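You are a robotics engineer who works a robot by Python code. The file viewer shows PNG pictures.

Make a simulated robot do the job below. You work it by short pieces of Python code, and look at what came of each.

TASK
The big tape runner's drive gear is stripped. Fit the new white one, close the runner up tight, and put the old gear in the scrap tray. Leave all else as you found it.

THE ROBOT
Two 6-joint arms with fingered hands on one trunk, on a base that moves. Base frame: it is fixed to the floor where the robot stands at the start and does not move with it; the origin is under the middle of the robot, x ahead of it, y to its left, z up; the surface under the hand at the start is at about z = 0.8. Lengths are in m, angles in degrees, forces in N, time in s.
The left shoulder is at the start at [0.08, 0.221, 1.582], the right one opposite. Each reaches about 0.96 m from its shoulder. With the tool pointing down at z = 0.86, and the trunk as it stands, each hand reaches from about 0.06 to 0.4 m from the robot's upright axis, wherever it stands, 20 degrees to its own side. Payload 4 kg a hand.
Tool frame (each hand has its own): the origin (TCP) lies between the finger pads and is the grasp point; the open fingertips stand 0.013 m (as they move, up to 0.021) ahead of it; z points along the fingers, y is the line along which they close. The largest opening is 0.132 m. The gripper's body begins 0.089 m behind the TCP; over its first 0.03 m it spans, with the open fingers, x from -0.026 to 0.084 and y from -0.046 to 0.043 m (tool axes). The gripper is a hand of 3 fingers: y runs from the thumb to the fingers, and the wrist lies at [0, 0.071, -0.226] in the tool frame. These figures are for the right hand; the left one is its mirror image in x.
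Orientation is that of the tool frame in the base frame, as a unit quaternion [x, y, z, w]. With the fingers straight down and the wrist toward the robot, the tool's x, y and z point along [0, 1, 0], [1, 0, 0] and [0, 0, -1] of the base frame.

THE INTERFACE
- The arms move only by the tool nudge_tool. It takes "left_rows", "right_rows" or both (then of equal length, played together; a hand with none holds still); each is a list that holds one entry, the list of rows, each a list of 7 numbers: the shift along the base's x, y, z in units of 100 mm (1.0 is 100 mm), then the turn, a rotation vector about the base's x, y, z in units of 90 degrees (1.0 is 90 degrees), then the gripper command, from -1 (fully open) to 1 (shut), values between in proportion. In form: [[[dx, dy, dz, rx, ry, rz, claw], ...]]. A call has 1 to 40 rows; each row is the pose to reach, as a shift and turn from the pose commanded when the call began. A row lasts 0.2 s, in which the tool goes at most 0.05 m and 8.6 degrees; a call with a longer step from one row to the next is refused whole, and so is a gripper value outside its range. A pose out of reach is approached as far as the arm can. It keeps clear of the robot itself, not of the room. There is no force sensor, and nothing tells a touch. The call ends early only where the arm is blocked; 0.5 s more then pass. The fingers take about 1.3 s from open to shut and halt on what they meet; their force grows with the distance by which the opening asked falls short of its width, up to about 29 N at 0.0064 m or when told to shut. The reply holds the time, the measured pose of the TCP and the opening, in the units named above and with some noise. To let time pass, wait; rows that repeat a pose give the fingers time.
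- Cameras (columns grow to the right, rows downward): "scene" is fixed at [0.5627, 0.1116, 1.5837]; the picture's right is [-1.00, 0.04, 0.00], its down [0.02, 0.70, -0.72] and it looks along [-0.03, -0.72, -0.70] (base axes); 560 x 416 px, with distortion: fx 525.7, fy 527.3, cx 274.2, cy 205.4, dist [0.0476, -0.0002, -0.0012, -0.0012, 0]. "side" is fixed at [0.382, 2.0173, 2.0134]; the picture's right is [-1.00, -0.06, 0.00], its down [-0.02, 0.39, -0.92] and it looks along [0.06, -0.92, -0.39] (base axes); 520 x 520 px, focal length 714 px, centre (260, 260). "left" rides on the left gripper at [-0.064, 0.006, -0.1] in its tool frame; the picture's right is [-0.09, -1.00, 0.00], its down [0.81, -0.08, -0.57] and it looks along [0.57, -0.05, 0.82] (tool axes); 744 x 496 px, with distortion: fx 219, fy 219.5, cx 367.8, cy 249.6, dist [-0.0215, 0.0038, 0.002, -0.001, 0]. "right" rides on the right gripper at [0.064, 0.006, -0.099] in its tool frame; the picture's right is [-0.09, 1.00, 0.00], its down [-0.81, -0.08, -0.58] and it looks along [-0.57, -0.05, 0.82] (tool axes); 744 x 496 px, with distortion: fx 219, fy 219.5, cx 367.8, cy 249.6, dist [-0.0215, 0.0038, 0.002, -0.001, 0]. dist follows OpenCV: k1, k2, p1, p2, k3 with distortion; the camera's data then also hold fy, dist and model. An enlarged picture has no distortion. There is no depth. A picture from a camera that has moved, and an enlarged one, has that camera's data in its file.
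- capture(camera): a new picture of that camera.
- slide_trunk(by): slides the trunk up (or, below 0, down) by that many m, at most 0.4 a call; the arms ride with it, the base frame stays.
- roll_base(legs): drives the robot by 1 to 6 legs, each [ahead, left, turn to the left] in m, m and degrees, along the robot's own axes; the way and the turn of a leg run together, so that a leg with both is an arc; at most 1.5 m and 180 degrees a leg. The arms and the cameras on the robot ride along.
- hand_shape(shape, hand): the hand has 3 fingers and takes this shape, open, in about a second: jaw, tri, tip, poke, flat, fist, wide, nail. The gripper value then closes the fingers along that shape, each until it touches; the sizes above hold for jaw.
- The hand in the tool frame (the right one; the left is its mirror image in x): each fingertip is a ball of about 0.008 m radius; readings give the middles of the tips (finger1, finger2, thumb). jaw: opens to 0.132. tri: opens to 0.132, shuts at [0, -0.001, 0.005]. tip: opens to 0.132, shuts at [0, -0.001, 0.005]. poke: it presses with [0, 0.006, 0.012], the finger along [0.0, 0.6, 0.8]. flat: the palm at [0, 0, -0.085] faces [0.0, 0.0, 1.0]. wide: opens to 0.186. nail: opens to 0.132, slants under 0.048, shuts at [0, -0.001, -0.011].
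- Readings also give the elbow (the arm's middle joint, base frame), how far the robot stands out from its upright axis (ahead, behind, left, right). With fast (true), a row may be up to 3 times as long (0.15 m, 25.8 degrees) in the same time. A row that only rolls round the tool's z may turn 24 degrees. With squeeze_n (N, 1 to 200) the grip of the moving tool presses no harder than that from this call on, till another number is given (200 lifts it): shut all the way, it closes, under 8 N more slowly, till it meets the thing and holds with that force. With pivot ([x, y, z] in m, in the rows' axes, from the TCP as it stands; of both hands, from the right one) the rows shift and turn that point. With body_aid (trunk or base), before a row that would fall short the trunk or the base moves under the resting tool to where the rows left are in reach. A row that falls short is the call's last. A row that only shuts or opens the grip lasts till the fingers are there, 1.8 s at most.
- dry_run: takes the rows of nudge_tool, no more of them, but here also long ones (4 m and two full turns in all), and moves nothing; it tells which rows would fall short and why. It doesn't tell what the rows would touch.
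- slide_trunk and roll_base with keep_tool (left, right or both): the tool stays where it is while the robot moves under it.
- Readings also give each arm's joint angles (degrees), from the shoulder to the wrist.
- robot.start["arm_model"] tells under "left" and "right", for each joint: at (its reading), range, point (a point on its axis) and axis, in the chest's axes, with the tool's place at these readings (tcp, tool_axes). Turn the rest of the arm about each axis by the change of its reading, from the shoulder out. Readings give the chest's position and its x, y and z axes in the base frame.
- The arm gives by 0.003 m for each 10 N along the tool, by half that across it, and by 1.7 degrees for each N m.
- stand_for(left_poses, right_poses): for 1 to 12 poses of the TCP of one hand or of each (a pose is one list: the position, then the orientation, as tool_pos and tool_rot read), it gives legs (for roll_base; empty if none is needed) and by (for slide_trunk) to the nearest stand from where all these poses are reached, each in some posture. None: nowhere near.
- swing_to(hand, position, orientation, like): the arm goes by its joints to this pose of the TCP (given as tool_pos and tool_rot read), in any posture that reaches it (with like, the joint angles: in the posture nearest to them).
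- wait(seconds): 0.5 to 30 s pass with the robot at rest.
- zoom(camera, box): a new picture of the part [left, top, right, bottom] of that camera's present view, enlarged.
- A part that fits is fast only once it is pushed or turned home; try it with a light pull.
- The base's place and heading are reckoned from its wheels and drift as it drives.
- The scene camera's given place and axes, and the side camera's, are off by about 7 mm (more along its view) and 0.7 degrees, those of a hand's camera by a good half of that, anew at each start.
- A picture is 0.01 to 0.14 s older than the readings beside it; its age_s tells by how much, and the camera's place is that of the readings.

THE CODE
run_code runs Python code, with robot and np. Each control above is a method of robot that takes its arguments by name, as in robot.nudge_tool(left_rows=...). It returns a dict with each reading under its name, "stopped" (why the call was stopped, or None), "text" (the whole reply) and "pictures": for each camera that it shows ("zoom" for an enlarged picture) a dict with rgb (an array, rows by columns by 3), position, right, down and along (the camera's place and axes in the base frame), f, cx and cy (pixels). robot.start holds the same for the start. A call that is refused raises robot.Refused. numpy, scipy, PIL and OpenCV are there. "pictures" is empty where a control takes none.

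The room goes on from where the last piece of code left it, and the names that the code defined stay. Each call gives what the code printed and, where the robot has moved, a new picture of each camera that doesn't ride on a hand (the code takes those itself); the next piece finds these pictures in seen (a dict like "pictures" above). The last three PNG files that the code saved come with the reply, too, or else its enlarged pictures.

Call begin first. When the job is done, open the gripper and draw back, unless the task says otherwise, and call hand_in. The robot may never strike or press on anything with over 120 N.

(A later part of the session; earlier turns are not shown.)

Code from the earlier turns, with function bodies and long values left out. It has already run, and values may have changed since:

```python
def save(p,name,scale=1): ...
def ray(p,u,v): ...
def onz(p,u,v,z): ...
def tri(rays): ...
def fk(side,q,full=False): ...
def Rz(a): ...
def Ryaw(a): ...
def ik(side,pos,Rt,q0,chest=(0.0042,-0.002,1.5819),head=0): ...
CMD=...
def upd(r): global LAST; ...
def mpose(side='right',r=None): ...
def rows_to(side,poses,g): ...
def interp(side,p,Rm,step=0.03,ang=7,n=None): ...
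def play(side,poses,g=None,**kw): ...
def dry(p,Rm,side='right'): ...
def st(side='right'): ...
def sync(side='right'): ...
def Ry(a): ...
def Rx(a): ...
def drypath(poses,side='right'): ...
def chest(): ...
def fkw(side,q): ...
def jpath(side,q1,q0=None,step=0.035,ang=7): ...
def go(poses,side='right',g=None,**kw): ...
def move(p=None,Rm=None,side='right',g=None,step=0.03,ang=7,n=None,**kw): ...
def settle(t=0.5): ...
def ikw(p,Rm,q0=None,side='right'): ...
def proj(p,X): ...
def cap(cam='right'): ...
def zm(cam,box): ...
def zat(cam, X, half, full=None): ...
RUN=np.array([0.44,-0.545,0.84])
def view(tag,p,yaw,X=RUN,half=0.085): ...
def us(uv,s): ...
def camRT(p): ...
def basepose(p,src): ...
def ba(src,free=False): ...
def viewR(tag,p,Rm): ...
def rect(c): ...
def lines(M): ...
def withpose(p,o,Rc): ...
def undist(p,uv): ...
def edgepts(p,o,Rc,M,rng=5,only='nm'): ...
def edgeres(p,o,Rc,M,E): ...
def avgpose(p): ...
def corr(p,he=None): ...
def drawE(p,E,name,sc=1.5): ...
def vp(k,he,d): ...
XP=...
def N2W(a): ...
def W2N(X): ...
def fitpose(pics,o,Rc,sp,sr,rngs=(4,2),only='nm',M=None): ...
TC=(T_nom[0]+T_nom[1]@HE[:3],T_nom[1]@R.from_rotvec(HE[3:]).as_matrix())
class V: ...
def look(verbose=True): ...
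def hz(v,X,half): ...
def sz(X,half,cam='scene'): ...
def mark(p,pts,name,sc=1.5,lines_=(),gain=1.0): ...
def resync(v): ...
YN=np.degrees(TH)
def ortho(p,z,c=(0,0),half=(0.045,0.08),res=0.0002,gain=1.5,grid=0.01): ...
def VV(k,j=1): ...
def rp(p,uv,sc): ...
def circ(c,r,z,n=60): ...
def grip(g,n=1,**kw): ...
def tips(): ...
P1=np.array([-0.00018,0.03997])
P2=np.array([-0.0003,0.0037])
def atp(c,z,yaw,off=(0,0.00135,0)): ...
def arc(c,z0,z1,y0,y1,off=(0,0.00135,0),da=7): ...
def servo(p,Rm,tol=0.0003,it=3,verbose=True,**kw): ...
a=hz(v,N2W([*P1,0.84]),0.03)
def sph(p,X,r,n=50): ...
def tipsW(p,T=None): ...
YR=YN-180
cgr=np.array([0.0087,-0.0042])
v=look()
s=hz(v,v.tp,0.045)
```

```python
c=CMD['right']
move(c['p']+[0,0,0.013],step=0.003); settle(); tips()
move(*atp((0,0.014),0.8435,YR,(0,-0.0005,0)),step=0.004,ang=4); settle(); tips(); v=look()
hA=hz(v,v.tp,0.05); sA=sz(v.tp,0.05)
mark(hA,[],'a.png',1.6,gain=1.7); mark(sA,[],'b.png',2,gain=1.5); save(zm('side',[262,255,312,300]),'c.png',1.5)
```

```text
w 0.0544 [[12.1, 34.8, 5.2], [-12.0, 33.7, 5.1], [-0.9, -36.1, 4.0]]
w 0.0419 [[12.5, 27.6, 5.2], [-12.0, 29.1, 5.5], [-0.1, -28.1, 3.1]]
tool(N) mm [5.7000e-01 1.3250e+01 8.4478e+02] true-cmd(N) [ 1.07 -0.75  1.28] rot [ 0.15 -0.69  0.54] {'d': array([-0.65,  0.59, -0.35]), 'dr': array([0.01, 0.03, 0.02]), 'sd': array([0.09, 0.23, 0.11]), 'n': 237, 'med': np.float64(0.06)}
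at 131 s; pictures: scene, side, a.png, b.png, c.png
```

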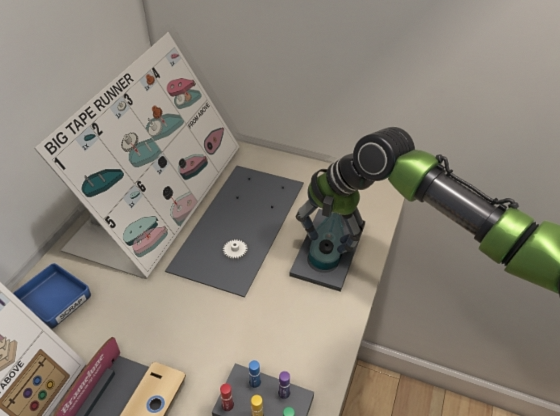

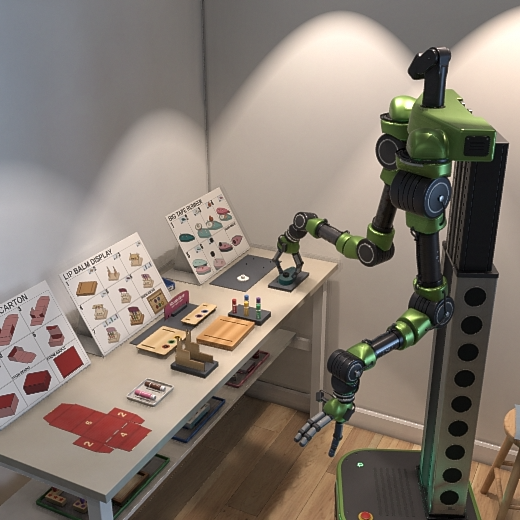

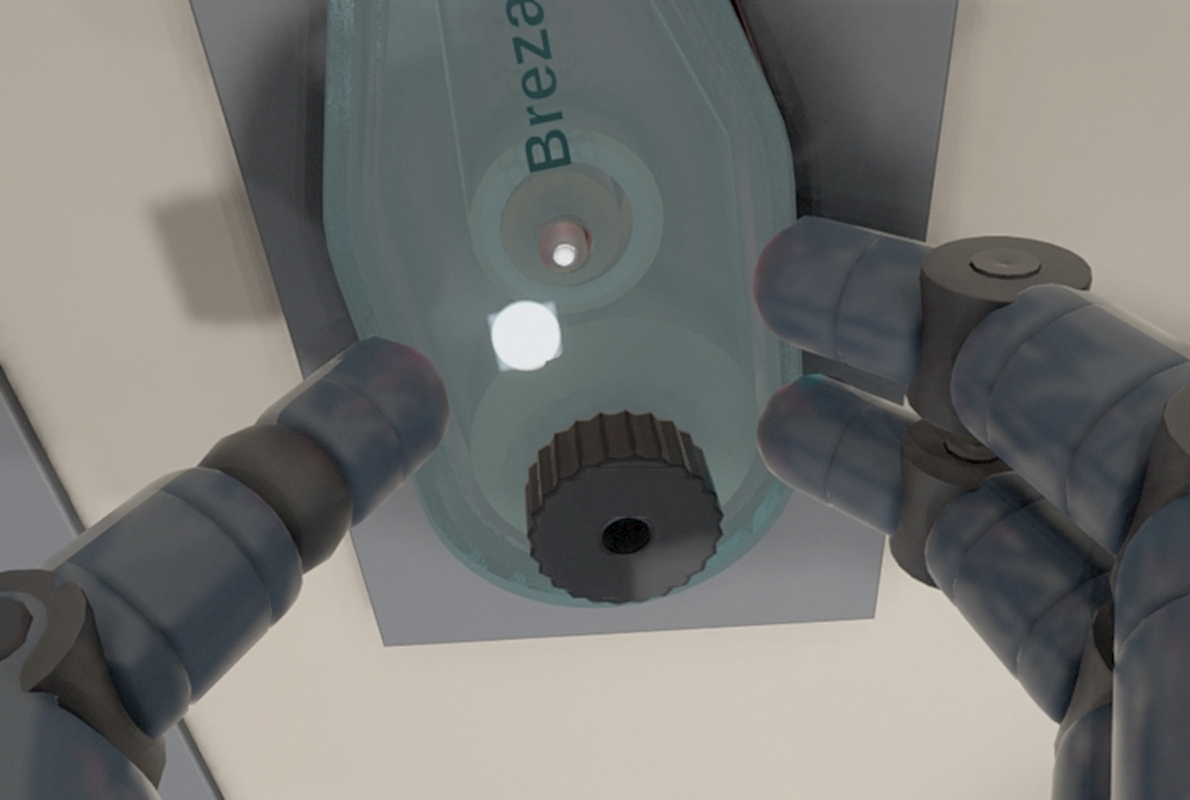

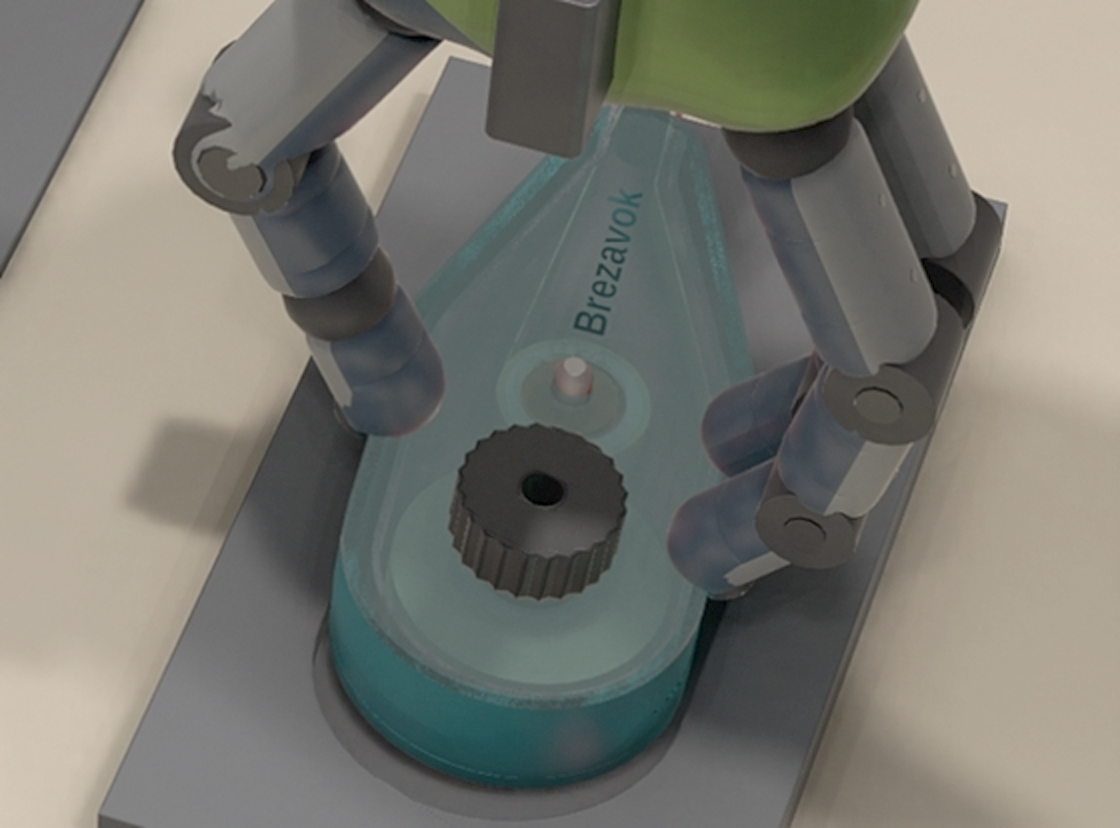

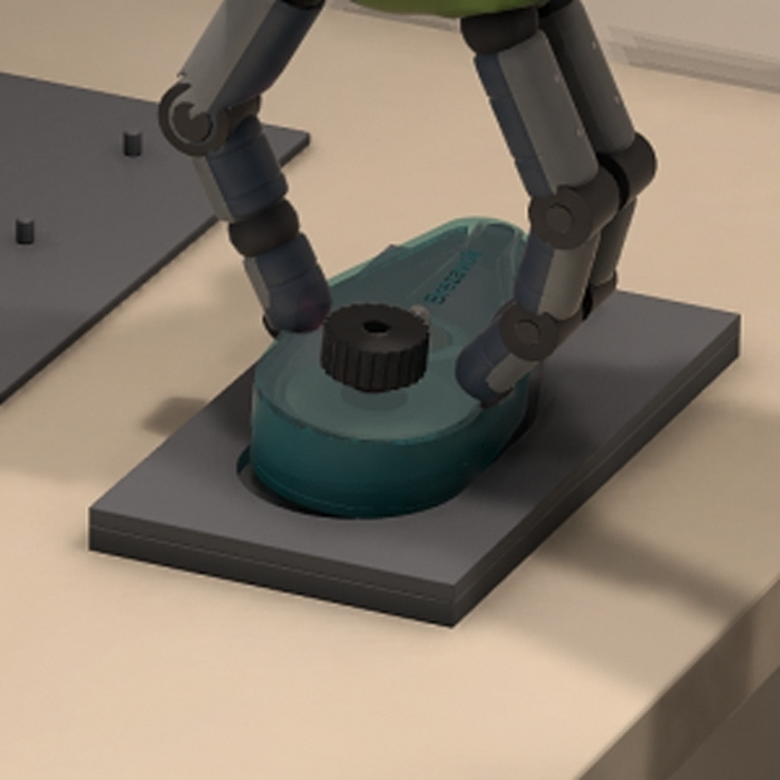

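```python
tips()
grip(-0.12,2); tips(); move(c['p']+[0,0,0.025],step=0.006); settle(); v=look(); resync(v)
hA=hz(v,N2W([0,0.015,0.835]),0.05); sA=sz(N2W([0,0.015,0.83]),0.055)
mark(hA,XP[:2],'a.png',1.6,gain=1.7); mark(sA,XP[:2],'b.png',2,gain=1.5); save(zm('side',[262,255,312,300]),'c.png',1.5)
```

```text
w 0.0419 [[12.5, 27.6, 5.2], [-12.0, 29.1, 5.5], [-0.1, -28.1, 3.1]]
w 0.0755 [[11.7, 45.4, 6.4], [-12.2, 45.3, 6.1], [0.3, -45.7, 5.1]]
tool(N) mm [-6.7000e-01  1.1790e+01  8.6788e+02] true-cmd(N) [-0.17 -2.21 -0.62] rot [ 0.22 -0.33 -0.02] {'d': array([-0.43, -0.2 , -0.45]), 'dr': array([-0.  ,  0.08,  0.03]), 'sd': array([0.08, 0.14, 0.1 ]), 'n': 282, 'med': np.float64(0.06)}
at 135 s; pictures: scene, side, a.png, b.png, c.png
```

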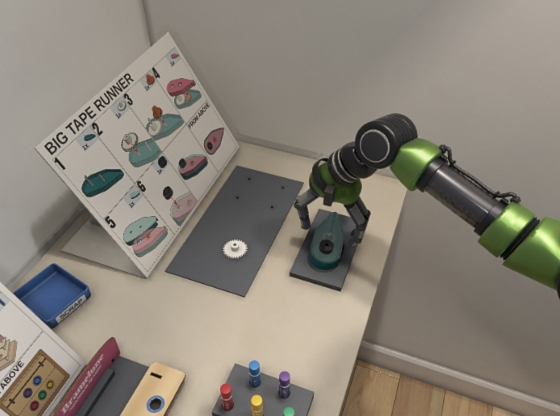

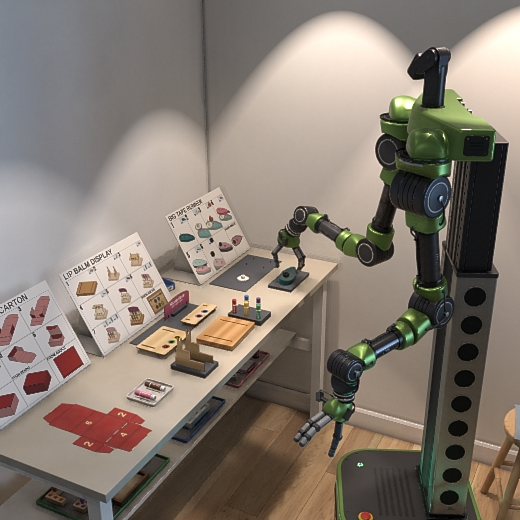

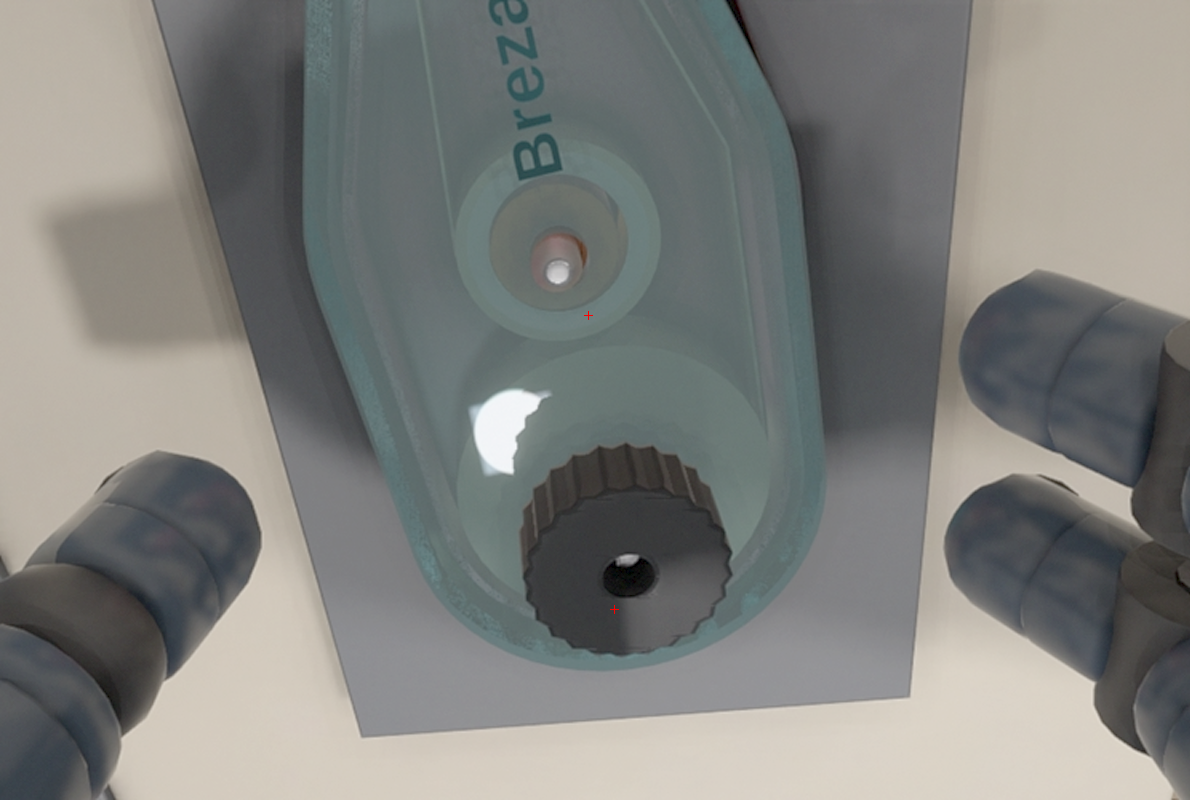

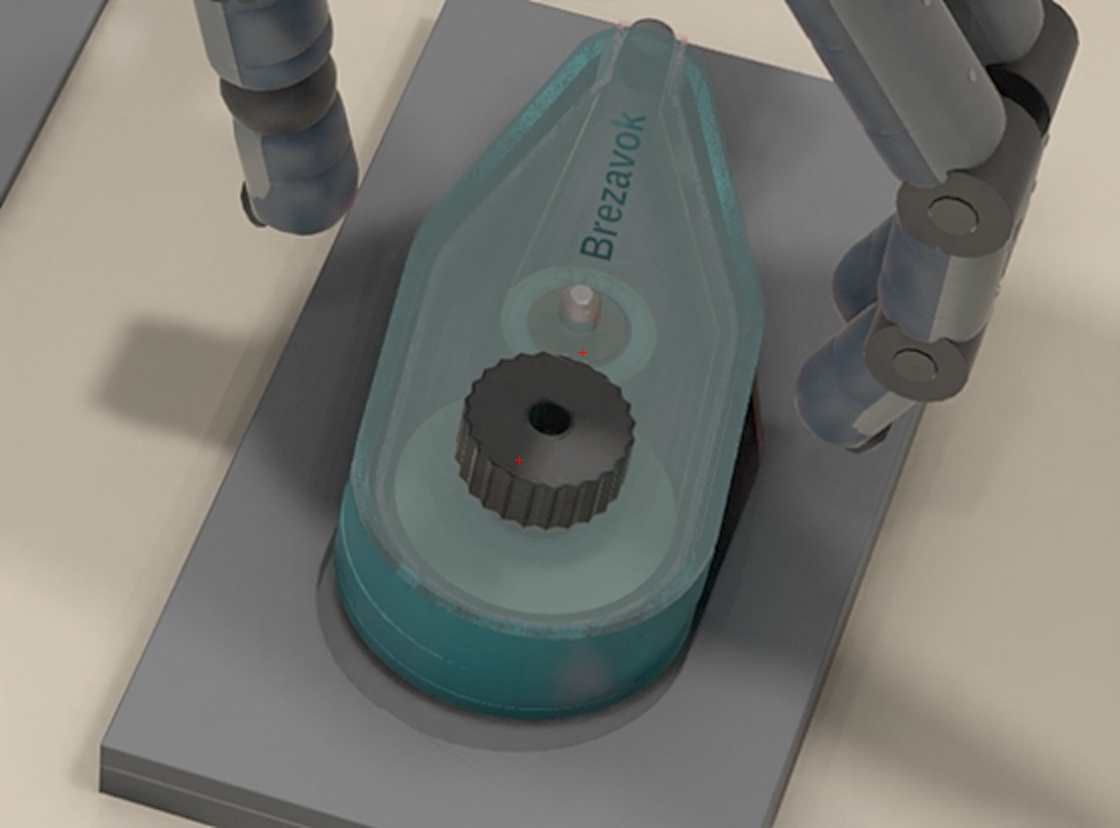

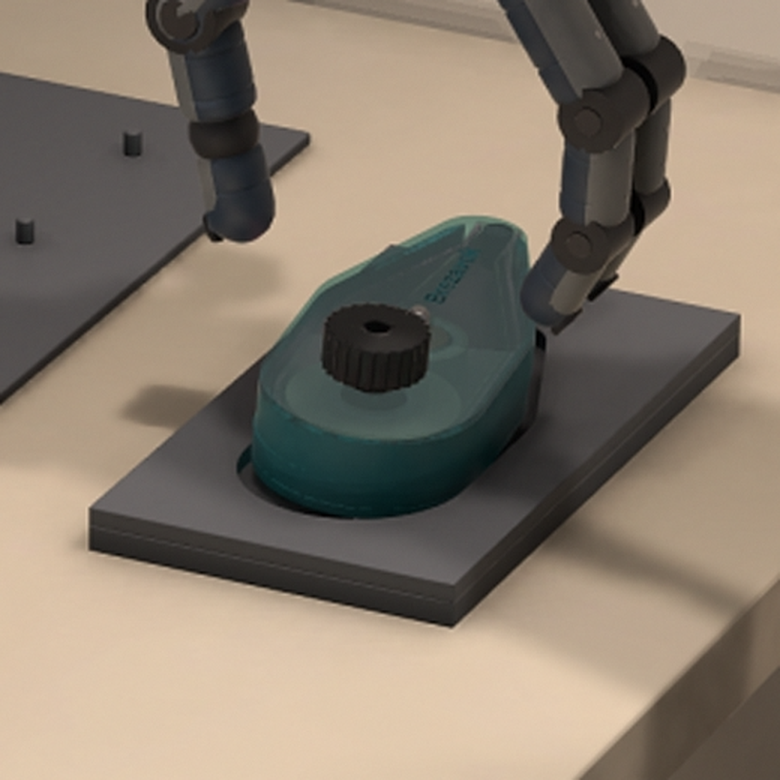

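```python
def two(h,hs,s,ss,a1,a2,b1,b2):
    nut,e=tri([rp(h,a1,hs),rp(s,b1,ss)]); p2,e2=tri([rp(h,a2,hs),rp(s,b2,ss)])
    n,q=W2N(nut),W2N(p2); d=n-q
    print('nut',(n*1000).round(2),'p2',(q*1000).round(2),'miss',round(e[0]*2000,2),round(e2[0]*2000,2),'len',np.linalg.norm(d)*1000,'yaw',np.degrees(np.arctan2(-d[0],d[1])).round(2),'noseup',(np.degrees(np.arcsin(0.01262/0.0384)-np.arcsin(d[2]/np.linalg.norm(d)))).round(2))
    return n,q,np.degrees(np.arctan2(-d[0],d[1]))
n,q,yw=two(hA,1.6,sA,2,(629,576),(557,271),(549,418),(581,294))
cgr=(q+0.284*(n-q))[:2]+[0.0008,-0.0005]
v=servo(*atp(cgr,0.829,YR+yw,(0,-0.0005,0)),it=1,step=0.006); tips()
s0=sz(v.tp,0.045)
grip(1.0,squeeze_n=7.5); tips()
for i in range(3): settle(); tips()
v=look(); s1=sz(v.tp,0.045); mark(hz(v,v.tp,0.045),[],'a.png',1.4,gain=1.7)
save(np.hstack([s0['rgb'],s1['rgb']]),'b.png',1.3)
```

```text
nut [ -2.62  32.61 848.53] p2 [  2.65  -3.99 837.52] miss 0.1 0.06 len 38.57652530270595 yaw 8.2 noseup 2.61
servo err mm [ 0.69 -0.06 -0.16] rot [-0.02  0.19 -0.01] it 0 203 [0.09 0.23 0.09]
w 0.0755 [[11.7, 45.4, 6.4], [-12.2, 45.3, 6.1], [0.3, -45.7, 5.1]]
w 0.0483 [[12.1, 31.4, 4.4], [-11.3, 31.7, 4.9], [1.0, -33.4, 4.1]]
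w 0.0481 [[12.1, 31.4, 4.4], [-11.3, 30.6, 5.4], [1.0, -33.4, 4.1]]
w 0.0481 [[12.1, 31.4, 4.4], [-11.3, 30.6, 5.4], [1.0, -33.4, 4.1]]
w 0.0482 [[12.1, 31.4, 4.4], [-12.6, 31.8, 4.8], [1.0, -33.4, 4.1]]
tool(N) mm [  2.06   5.9  829.55] true-cmd(N) [0.61 0.06 0.55] rot [-0.    0.13  0.01] {'d': array([ 0.11, -0.19, -0.33]), 'dr': array([-0.  ,  0.03,  0.05]), 'sd': array([0.09, 0.23, 0.09]), 'n': 201, 'med': np.float64(0.07)}
at 142 s; pictures: scene, side, a.png, b.png
```

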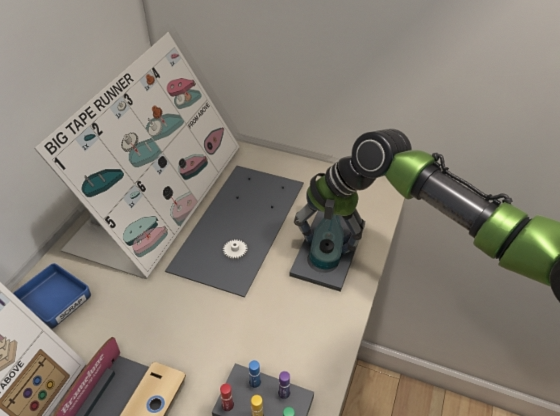

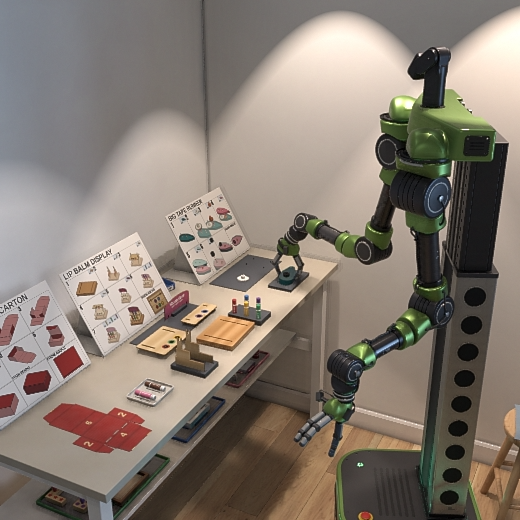

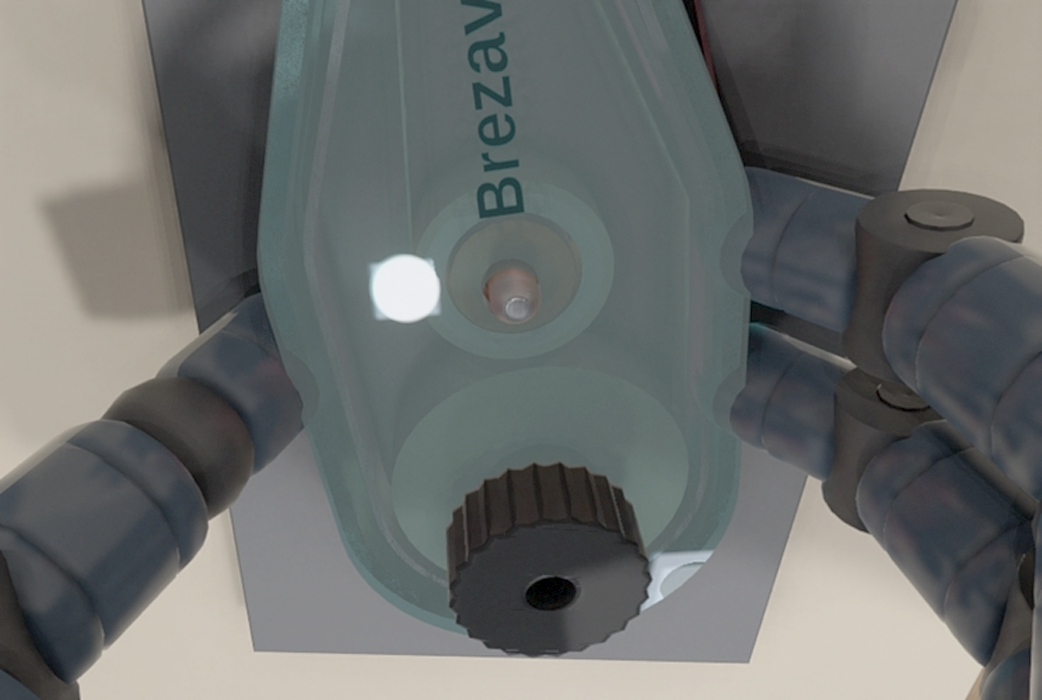

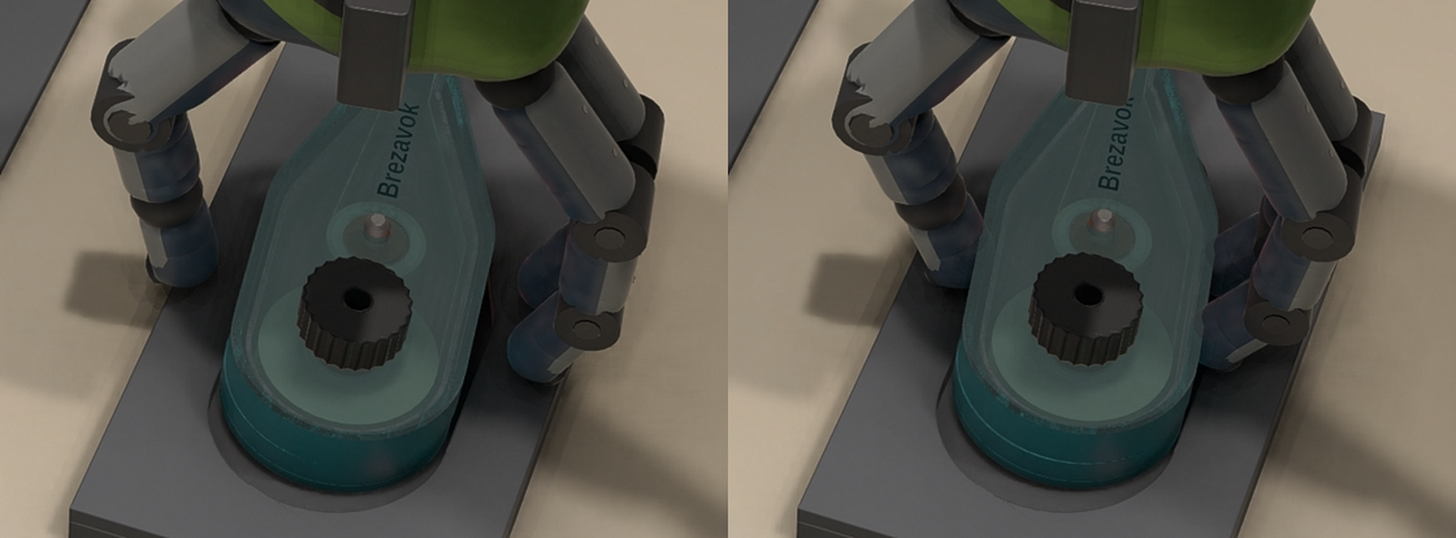

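```python
hA=hz(v,v.tp,0.045)
n,q,yw=two(hA,1.4,s1,1.3,(550,593),(516,307),(360,294),(376,215))
def carry(v,pt_now,pt_goal,dyaw):
    Rd=Rz(dyaw); return N2W(pt_goal)+Rd@(v.tp-N2W(pt_now)),Rd@v.tR
mid=(n+q)/2; goal=np.r_[(P1+P2)/2,mid[2]]
p,Rm=carry(v,mid,goal,-yw); print(W2N(v.tp),W2N(p))
resync(v)
go(interp('right',v.tp+[0,0,0.002],v.tR,0.002)+[(v.tp+(p-v.tp)*k/3+[0,0,0.002],Rz(-yw*k/3)@v.tR) for k in (1,2,3)]); tips()
v=look(); hA=hz(v,v.tp,0.045); sA=sz(v.tp,0.055)
mark(hA,[],'a.png',1.4,gain=1.7); mark(sA,[],'b.png',2,gain=1.5)
```

```text
nut [ -2.95  30.73 848.42] p2 [  3.24  -5.38 837.43] miss 0.3 0.3 len 38.25142104029862 yaw 9.72 noseup 2.5
[0.00206465 0.00589885 0.8295484 ] [5.07559939e-04 1.48337941e-02 8.29548400e-01]
w 0.0471 [[12.1, 31.4, 4.4], [-12.6, 31.8, 4.8], [1.0, -33.4, 4.1]]
tool(N) mm [3.6000e-01 1.4030e+01 8.3033e+02] true-cmd(N) [-0.14 -0.8  -1.22] rot [ 0.05 -0.36  0.07] {'d': array([ 0.28, -0.22, -0.4 ]), 'dr': array([-0.02,  0.05,  0.04]), 'sd': array([0.09, 0.23, 0.09]), 'n': 225, 'med': np.float64(0.07)}
at 143 s; pictures: scene, side, a.png, b.png
```

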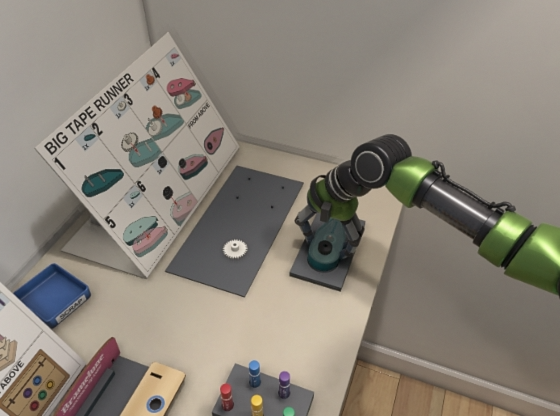

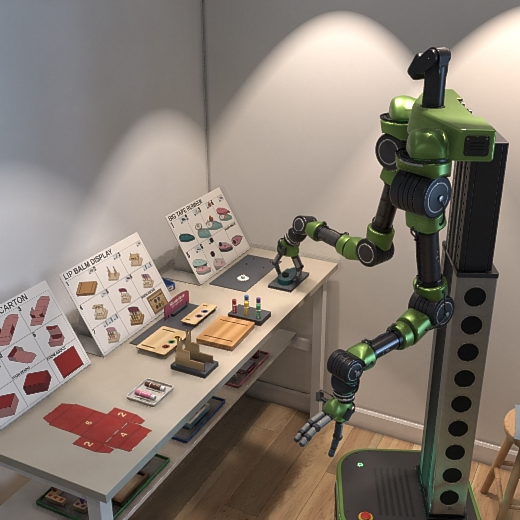

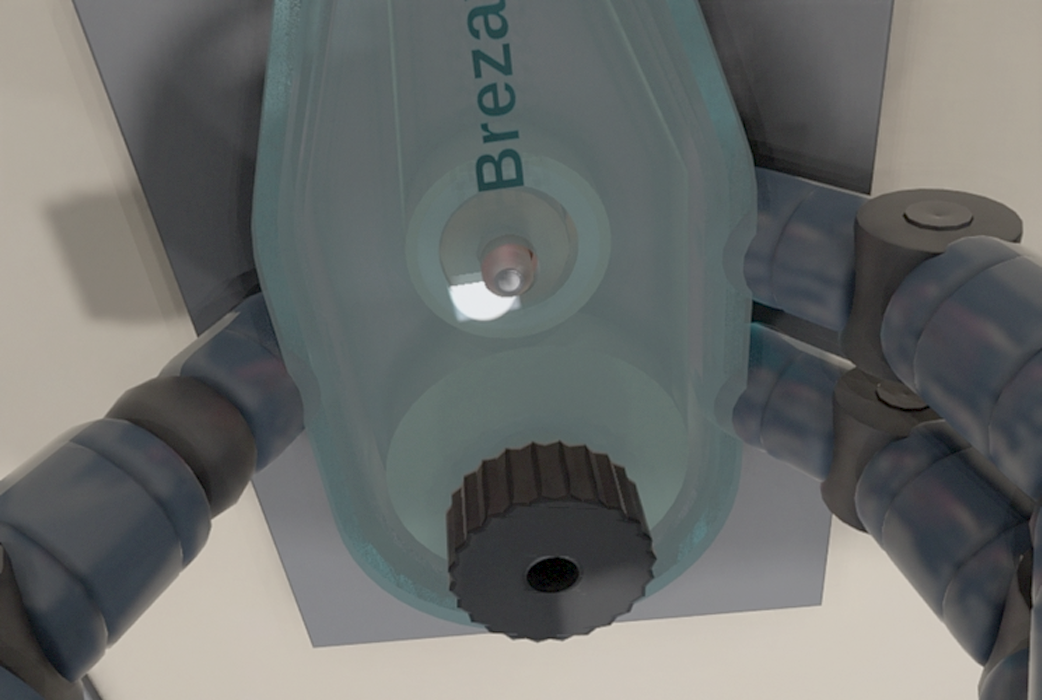

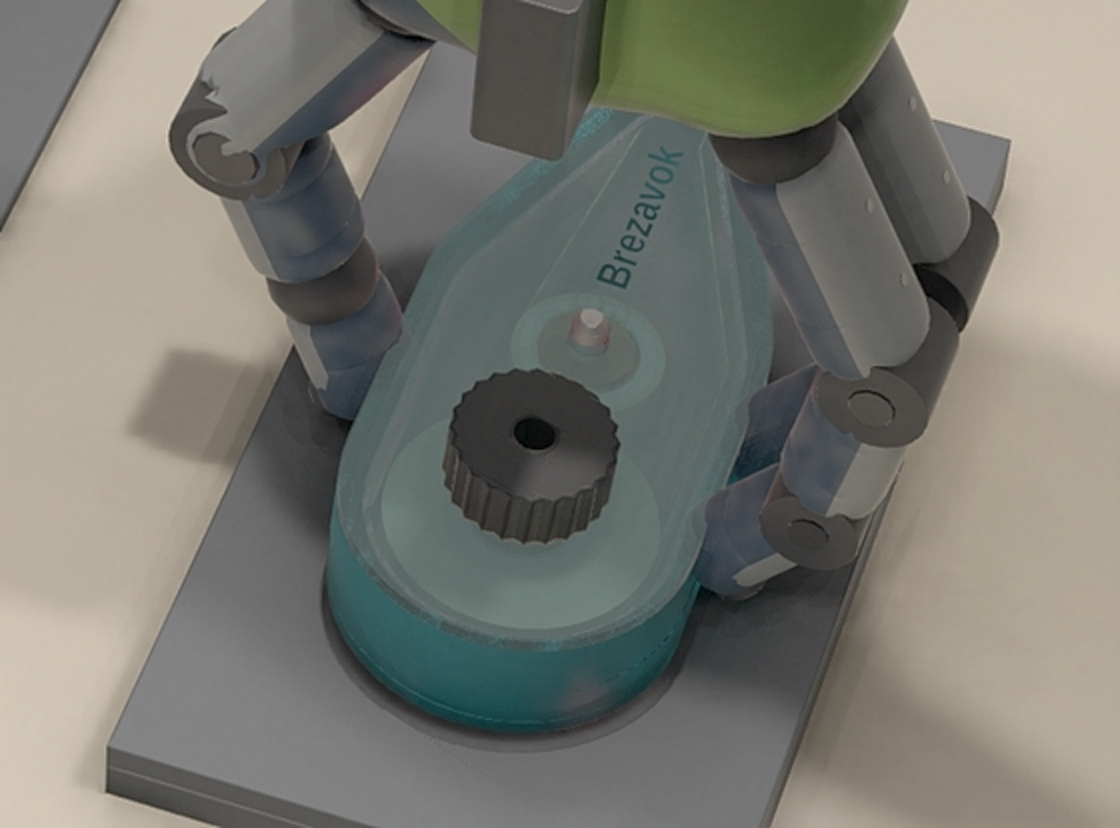

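```python
n,q,yw=two(hA,1.4,sA,2,(552,574),(508,280),(535,433),(591,317))
mid=(n+q)/2; goal=np.r_[(P1+P2)/2,mid[2]]
p,Rm=carry(v,mid,goal,-yw); print(W2N(v.tp),W2N(p))
resync(v)
go([(p+[0,0,0.0005],Rm),(p+[0,0,0.0005],Rm),(p-[0,0,0.001],Rm),(p-[0,0,0.002],Rm)]); tips()
v=look(); hA=hz(v,v.tp,0.045); sA=sz(v.tp,0.055)
mark(hA,XP[:2],'a.png',1.4,gain=1.7); mark(sA,XP[:2],'b.png',2,gain=1.5)
```

```text
nut [ -1.23  35.87 849.21] p2 [-4.0000e-02 -8.4000e-01  8.3803e+02] miss 0.06 0.03 len 38.39036891224911 yaw 1.86 noseup 2.27
[3.63284783e-04 1.40338346e-02 8.30332950e-01] [6.41254795e-04 1.83214554e-02 8.30332950e-01]
w 0.0472 [[12.4, 31.9, 4.8], [-12.8, 31.5, 6.0], [0.4, -31.4, 3.7]]
tool(N) mm [ -0.    19.4  829.95] true-cmd(N) [-0.65  1.08  1.61] rot [-0.02 -0.09  0.44] {'d': array([-0.56,  0.11,  1.19]), 'dr': array([-0.02,  0.05,  0.02]), 'sd': array([0.09, 0.22, 0.09]), 'n': 228, 'med': np.float64(0.05)}
at 145 s; pictures: scene, side, a.png, b.png
```

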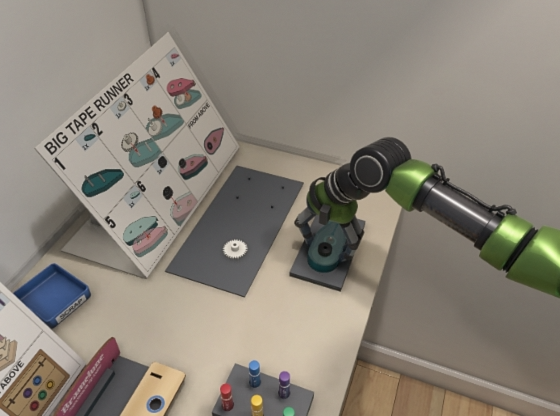

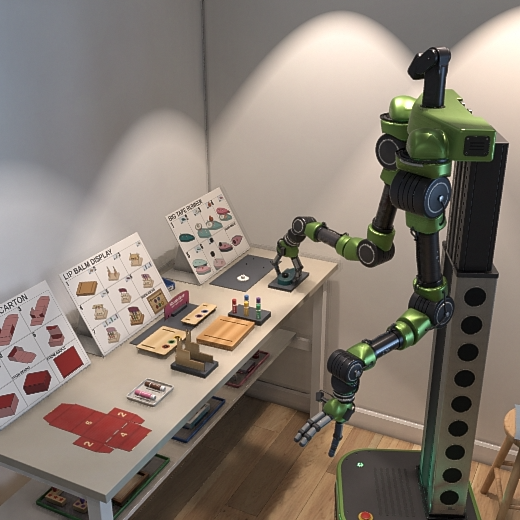

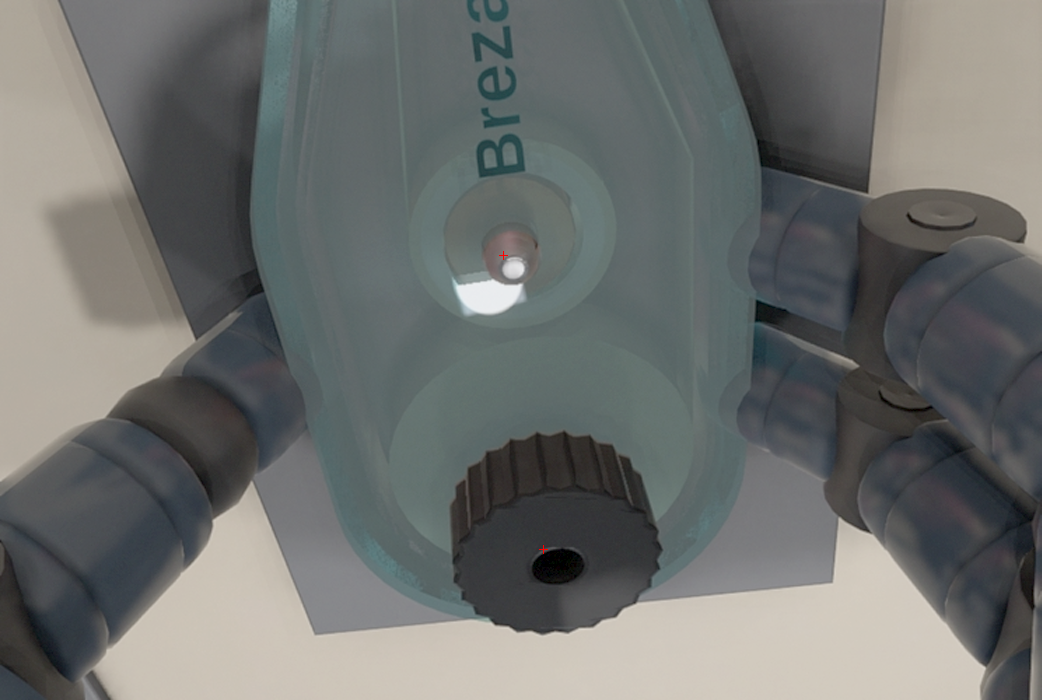

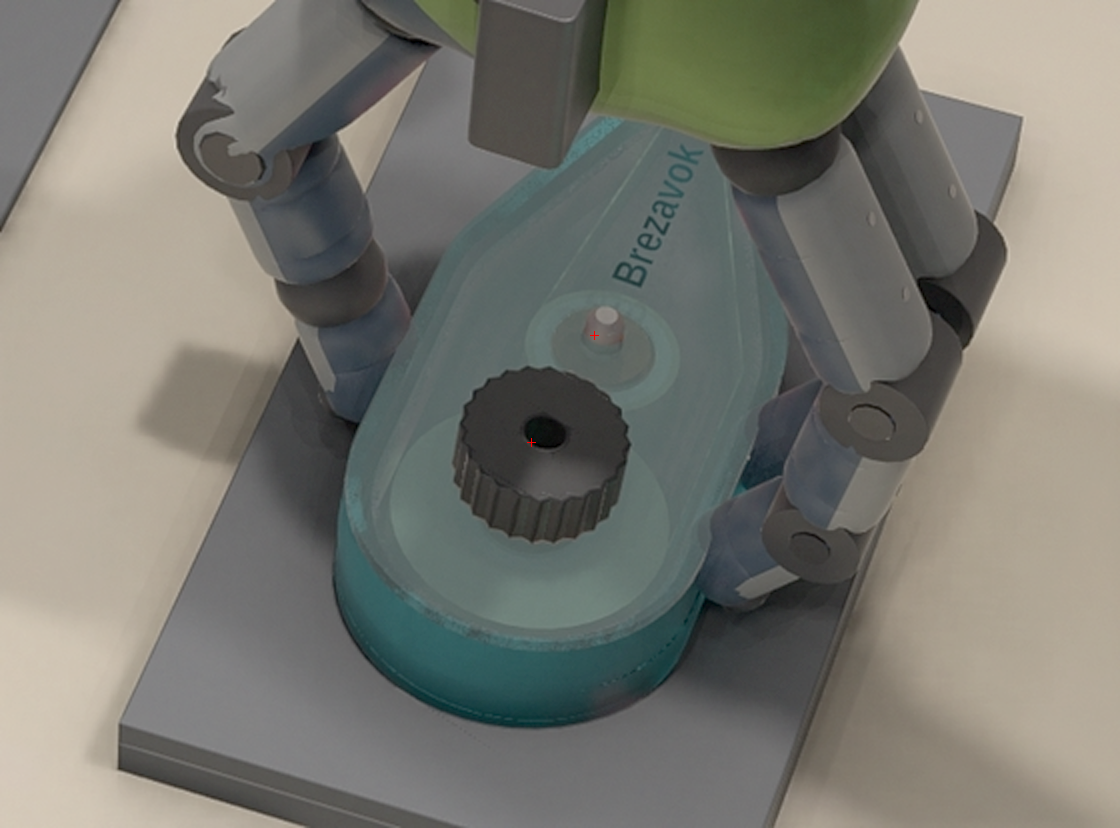

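```python
c=CMD['right']
go([(c['p'],c['R'])]*6,g=[0.2,0.15,0.1,0.05,-0.03,-0.12]); tips()
move(c['p']+[0,0,0.03],step=0.008); settle(); v=look(); resync(v)
hA=hz(v,N2W([0,0.015,0.835]),0.05); sA=sz(N2W([0,0.015,0.83]),0.055)
mark(hA,XP[:2],'a.png',1.6,gain=1.7); mark(sA,XP[:2],'b.png',2,gain=1.5); save(zm('side',[262,255,312,300]),'c.png',1.5)
```

```text
w 0.0741 [[12.1, 45.6, 4.9], [-12.2, 45.1, 5.9], [0.5, -45.8, 4.0]]
tool(N) mm [3.3000e-01 1.9330e+01 8.5836e+02] true-cmd(N) [-0.31  1.01  0.03] rot [0.05 0.06 0.4 ] {'d': array([-0.48,  0.06, -0.12]), 'dr': array([-0.01,  0.05, -0.04]), 'sd': array([0.09, 0.22, 0.12]), 'n': 261, 'med': np.float64(0.06)}
at 149 s; pictures: scene, side, a.png, b.png, c.png
```

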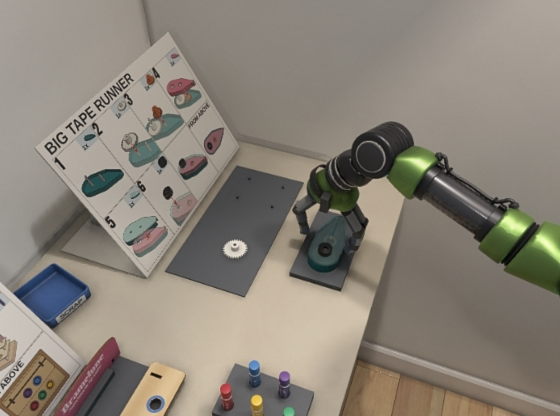

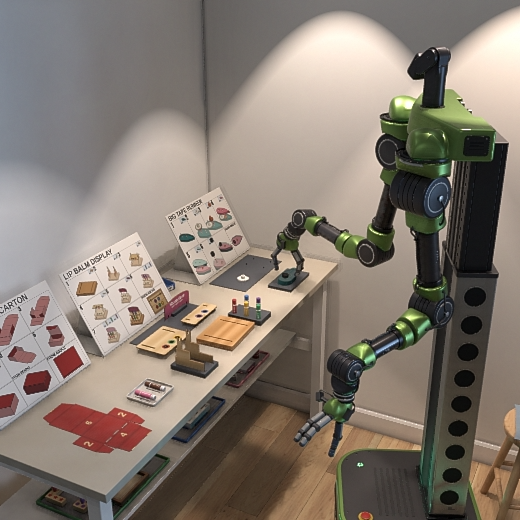

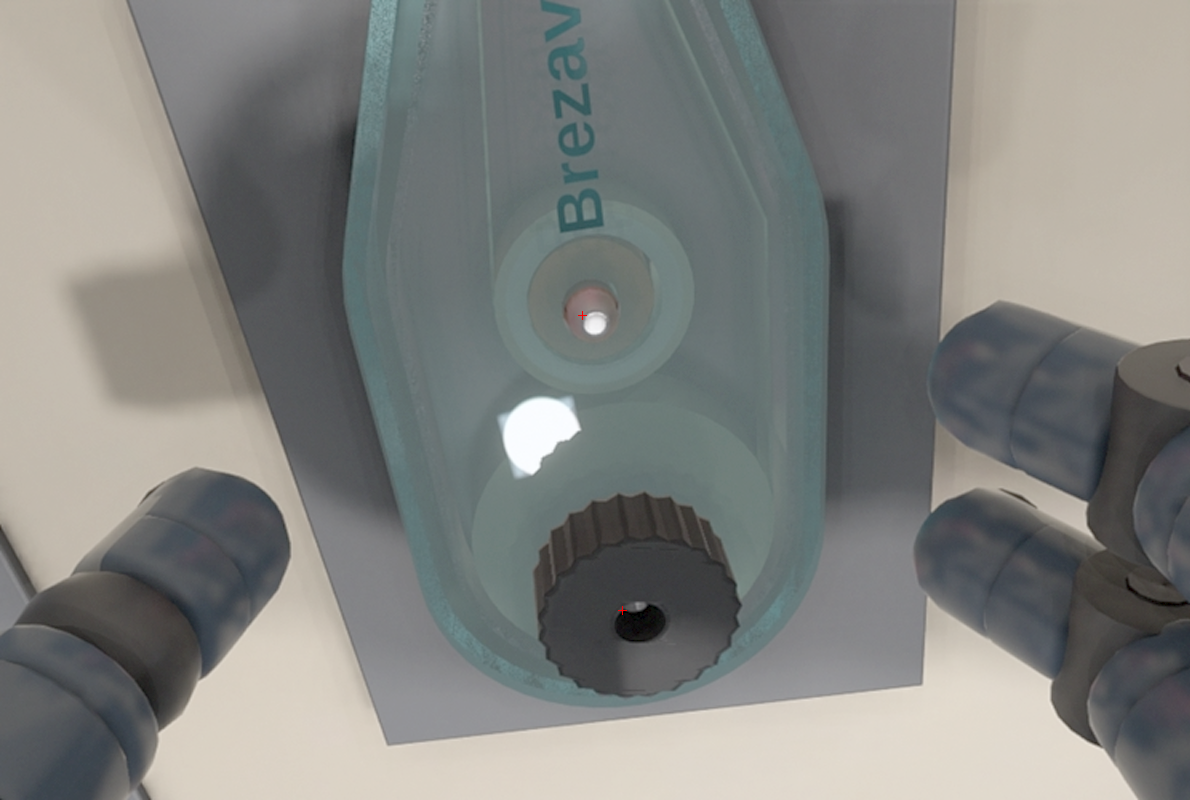

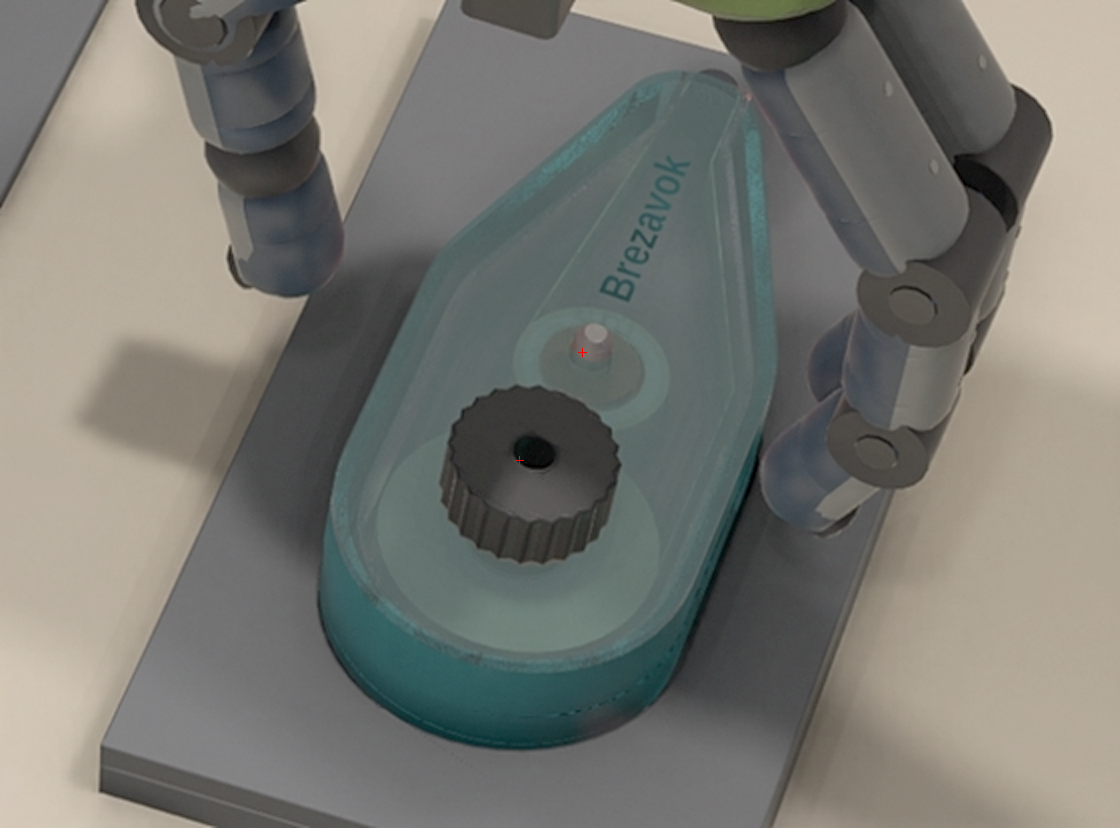

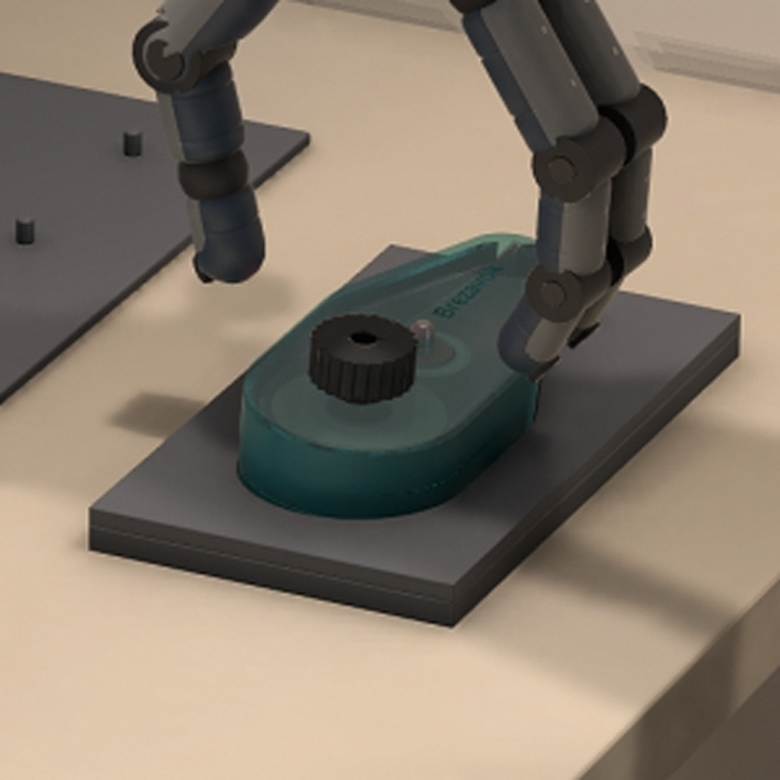

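```python
n,q,yw=two(hA,1.6,sA,2,(640,622),(595,323),(534,452),(595,333))
move(N2W([0.03,-0.03,0.93]),Ryaw(-170)); move(N2W([0.035,-0.03,0.89]),Ryaw(-150)@Ry(-28)); settle(); v=look(); resync(v)
zb2=hz(v,N2W([0.0,0.0,0.825]),0.05); mark(zb2,XP[:2],'a.png',1.6,gain=1.8)
s=sz(RUN-[0,0.01,0.01],0.06); mark(s,XP[:2],'b.png',1.8,gain=1.4)
save(zm('side',[262,255,312,300]),'c.png',1.5)
```

```text
nut [ -2.47  40.08 848.5 ] p2 [ -1.9    3.2  837.45] miss 0.01 0.01 len 38.50226693842275 yaw 0.89 noseup 2.52
tool(N) mm [ 35.24 -32.23 889.05] true-cmd(N) [ 0.24 -2.23 -0.95] rot [-0.33  0.14 -0.38] {'d': array([-0.45,  0.18,  0.2 ]), 'dr': array([-0.02,  0.08, -0.03]), 'sd': array([0.2 , 0.34, 0.19]), 'n': 202, 'med': np.float64(0.05)}
at 153 s; pictures: scene, side, a.png, b.png, c.png
```

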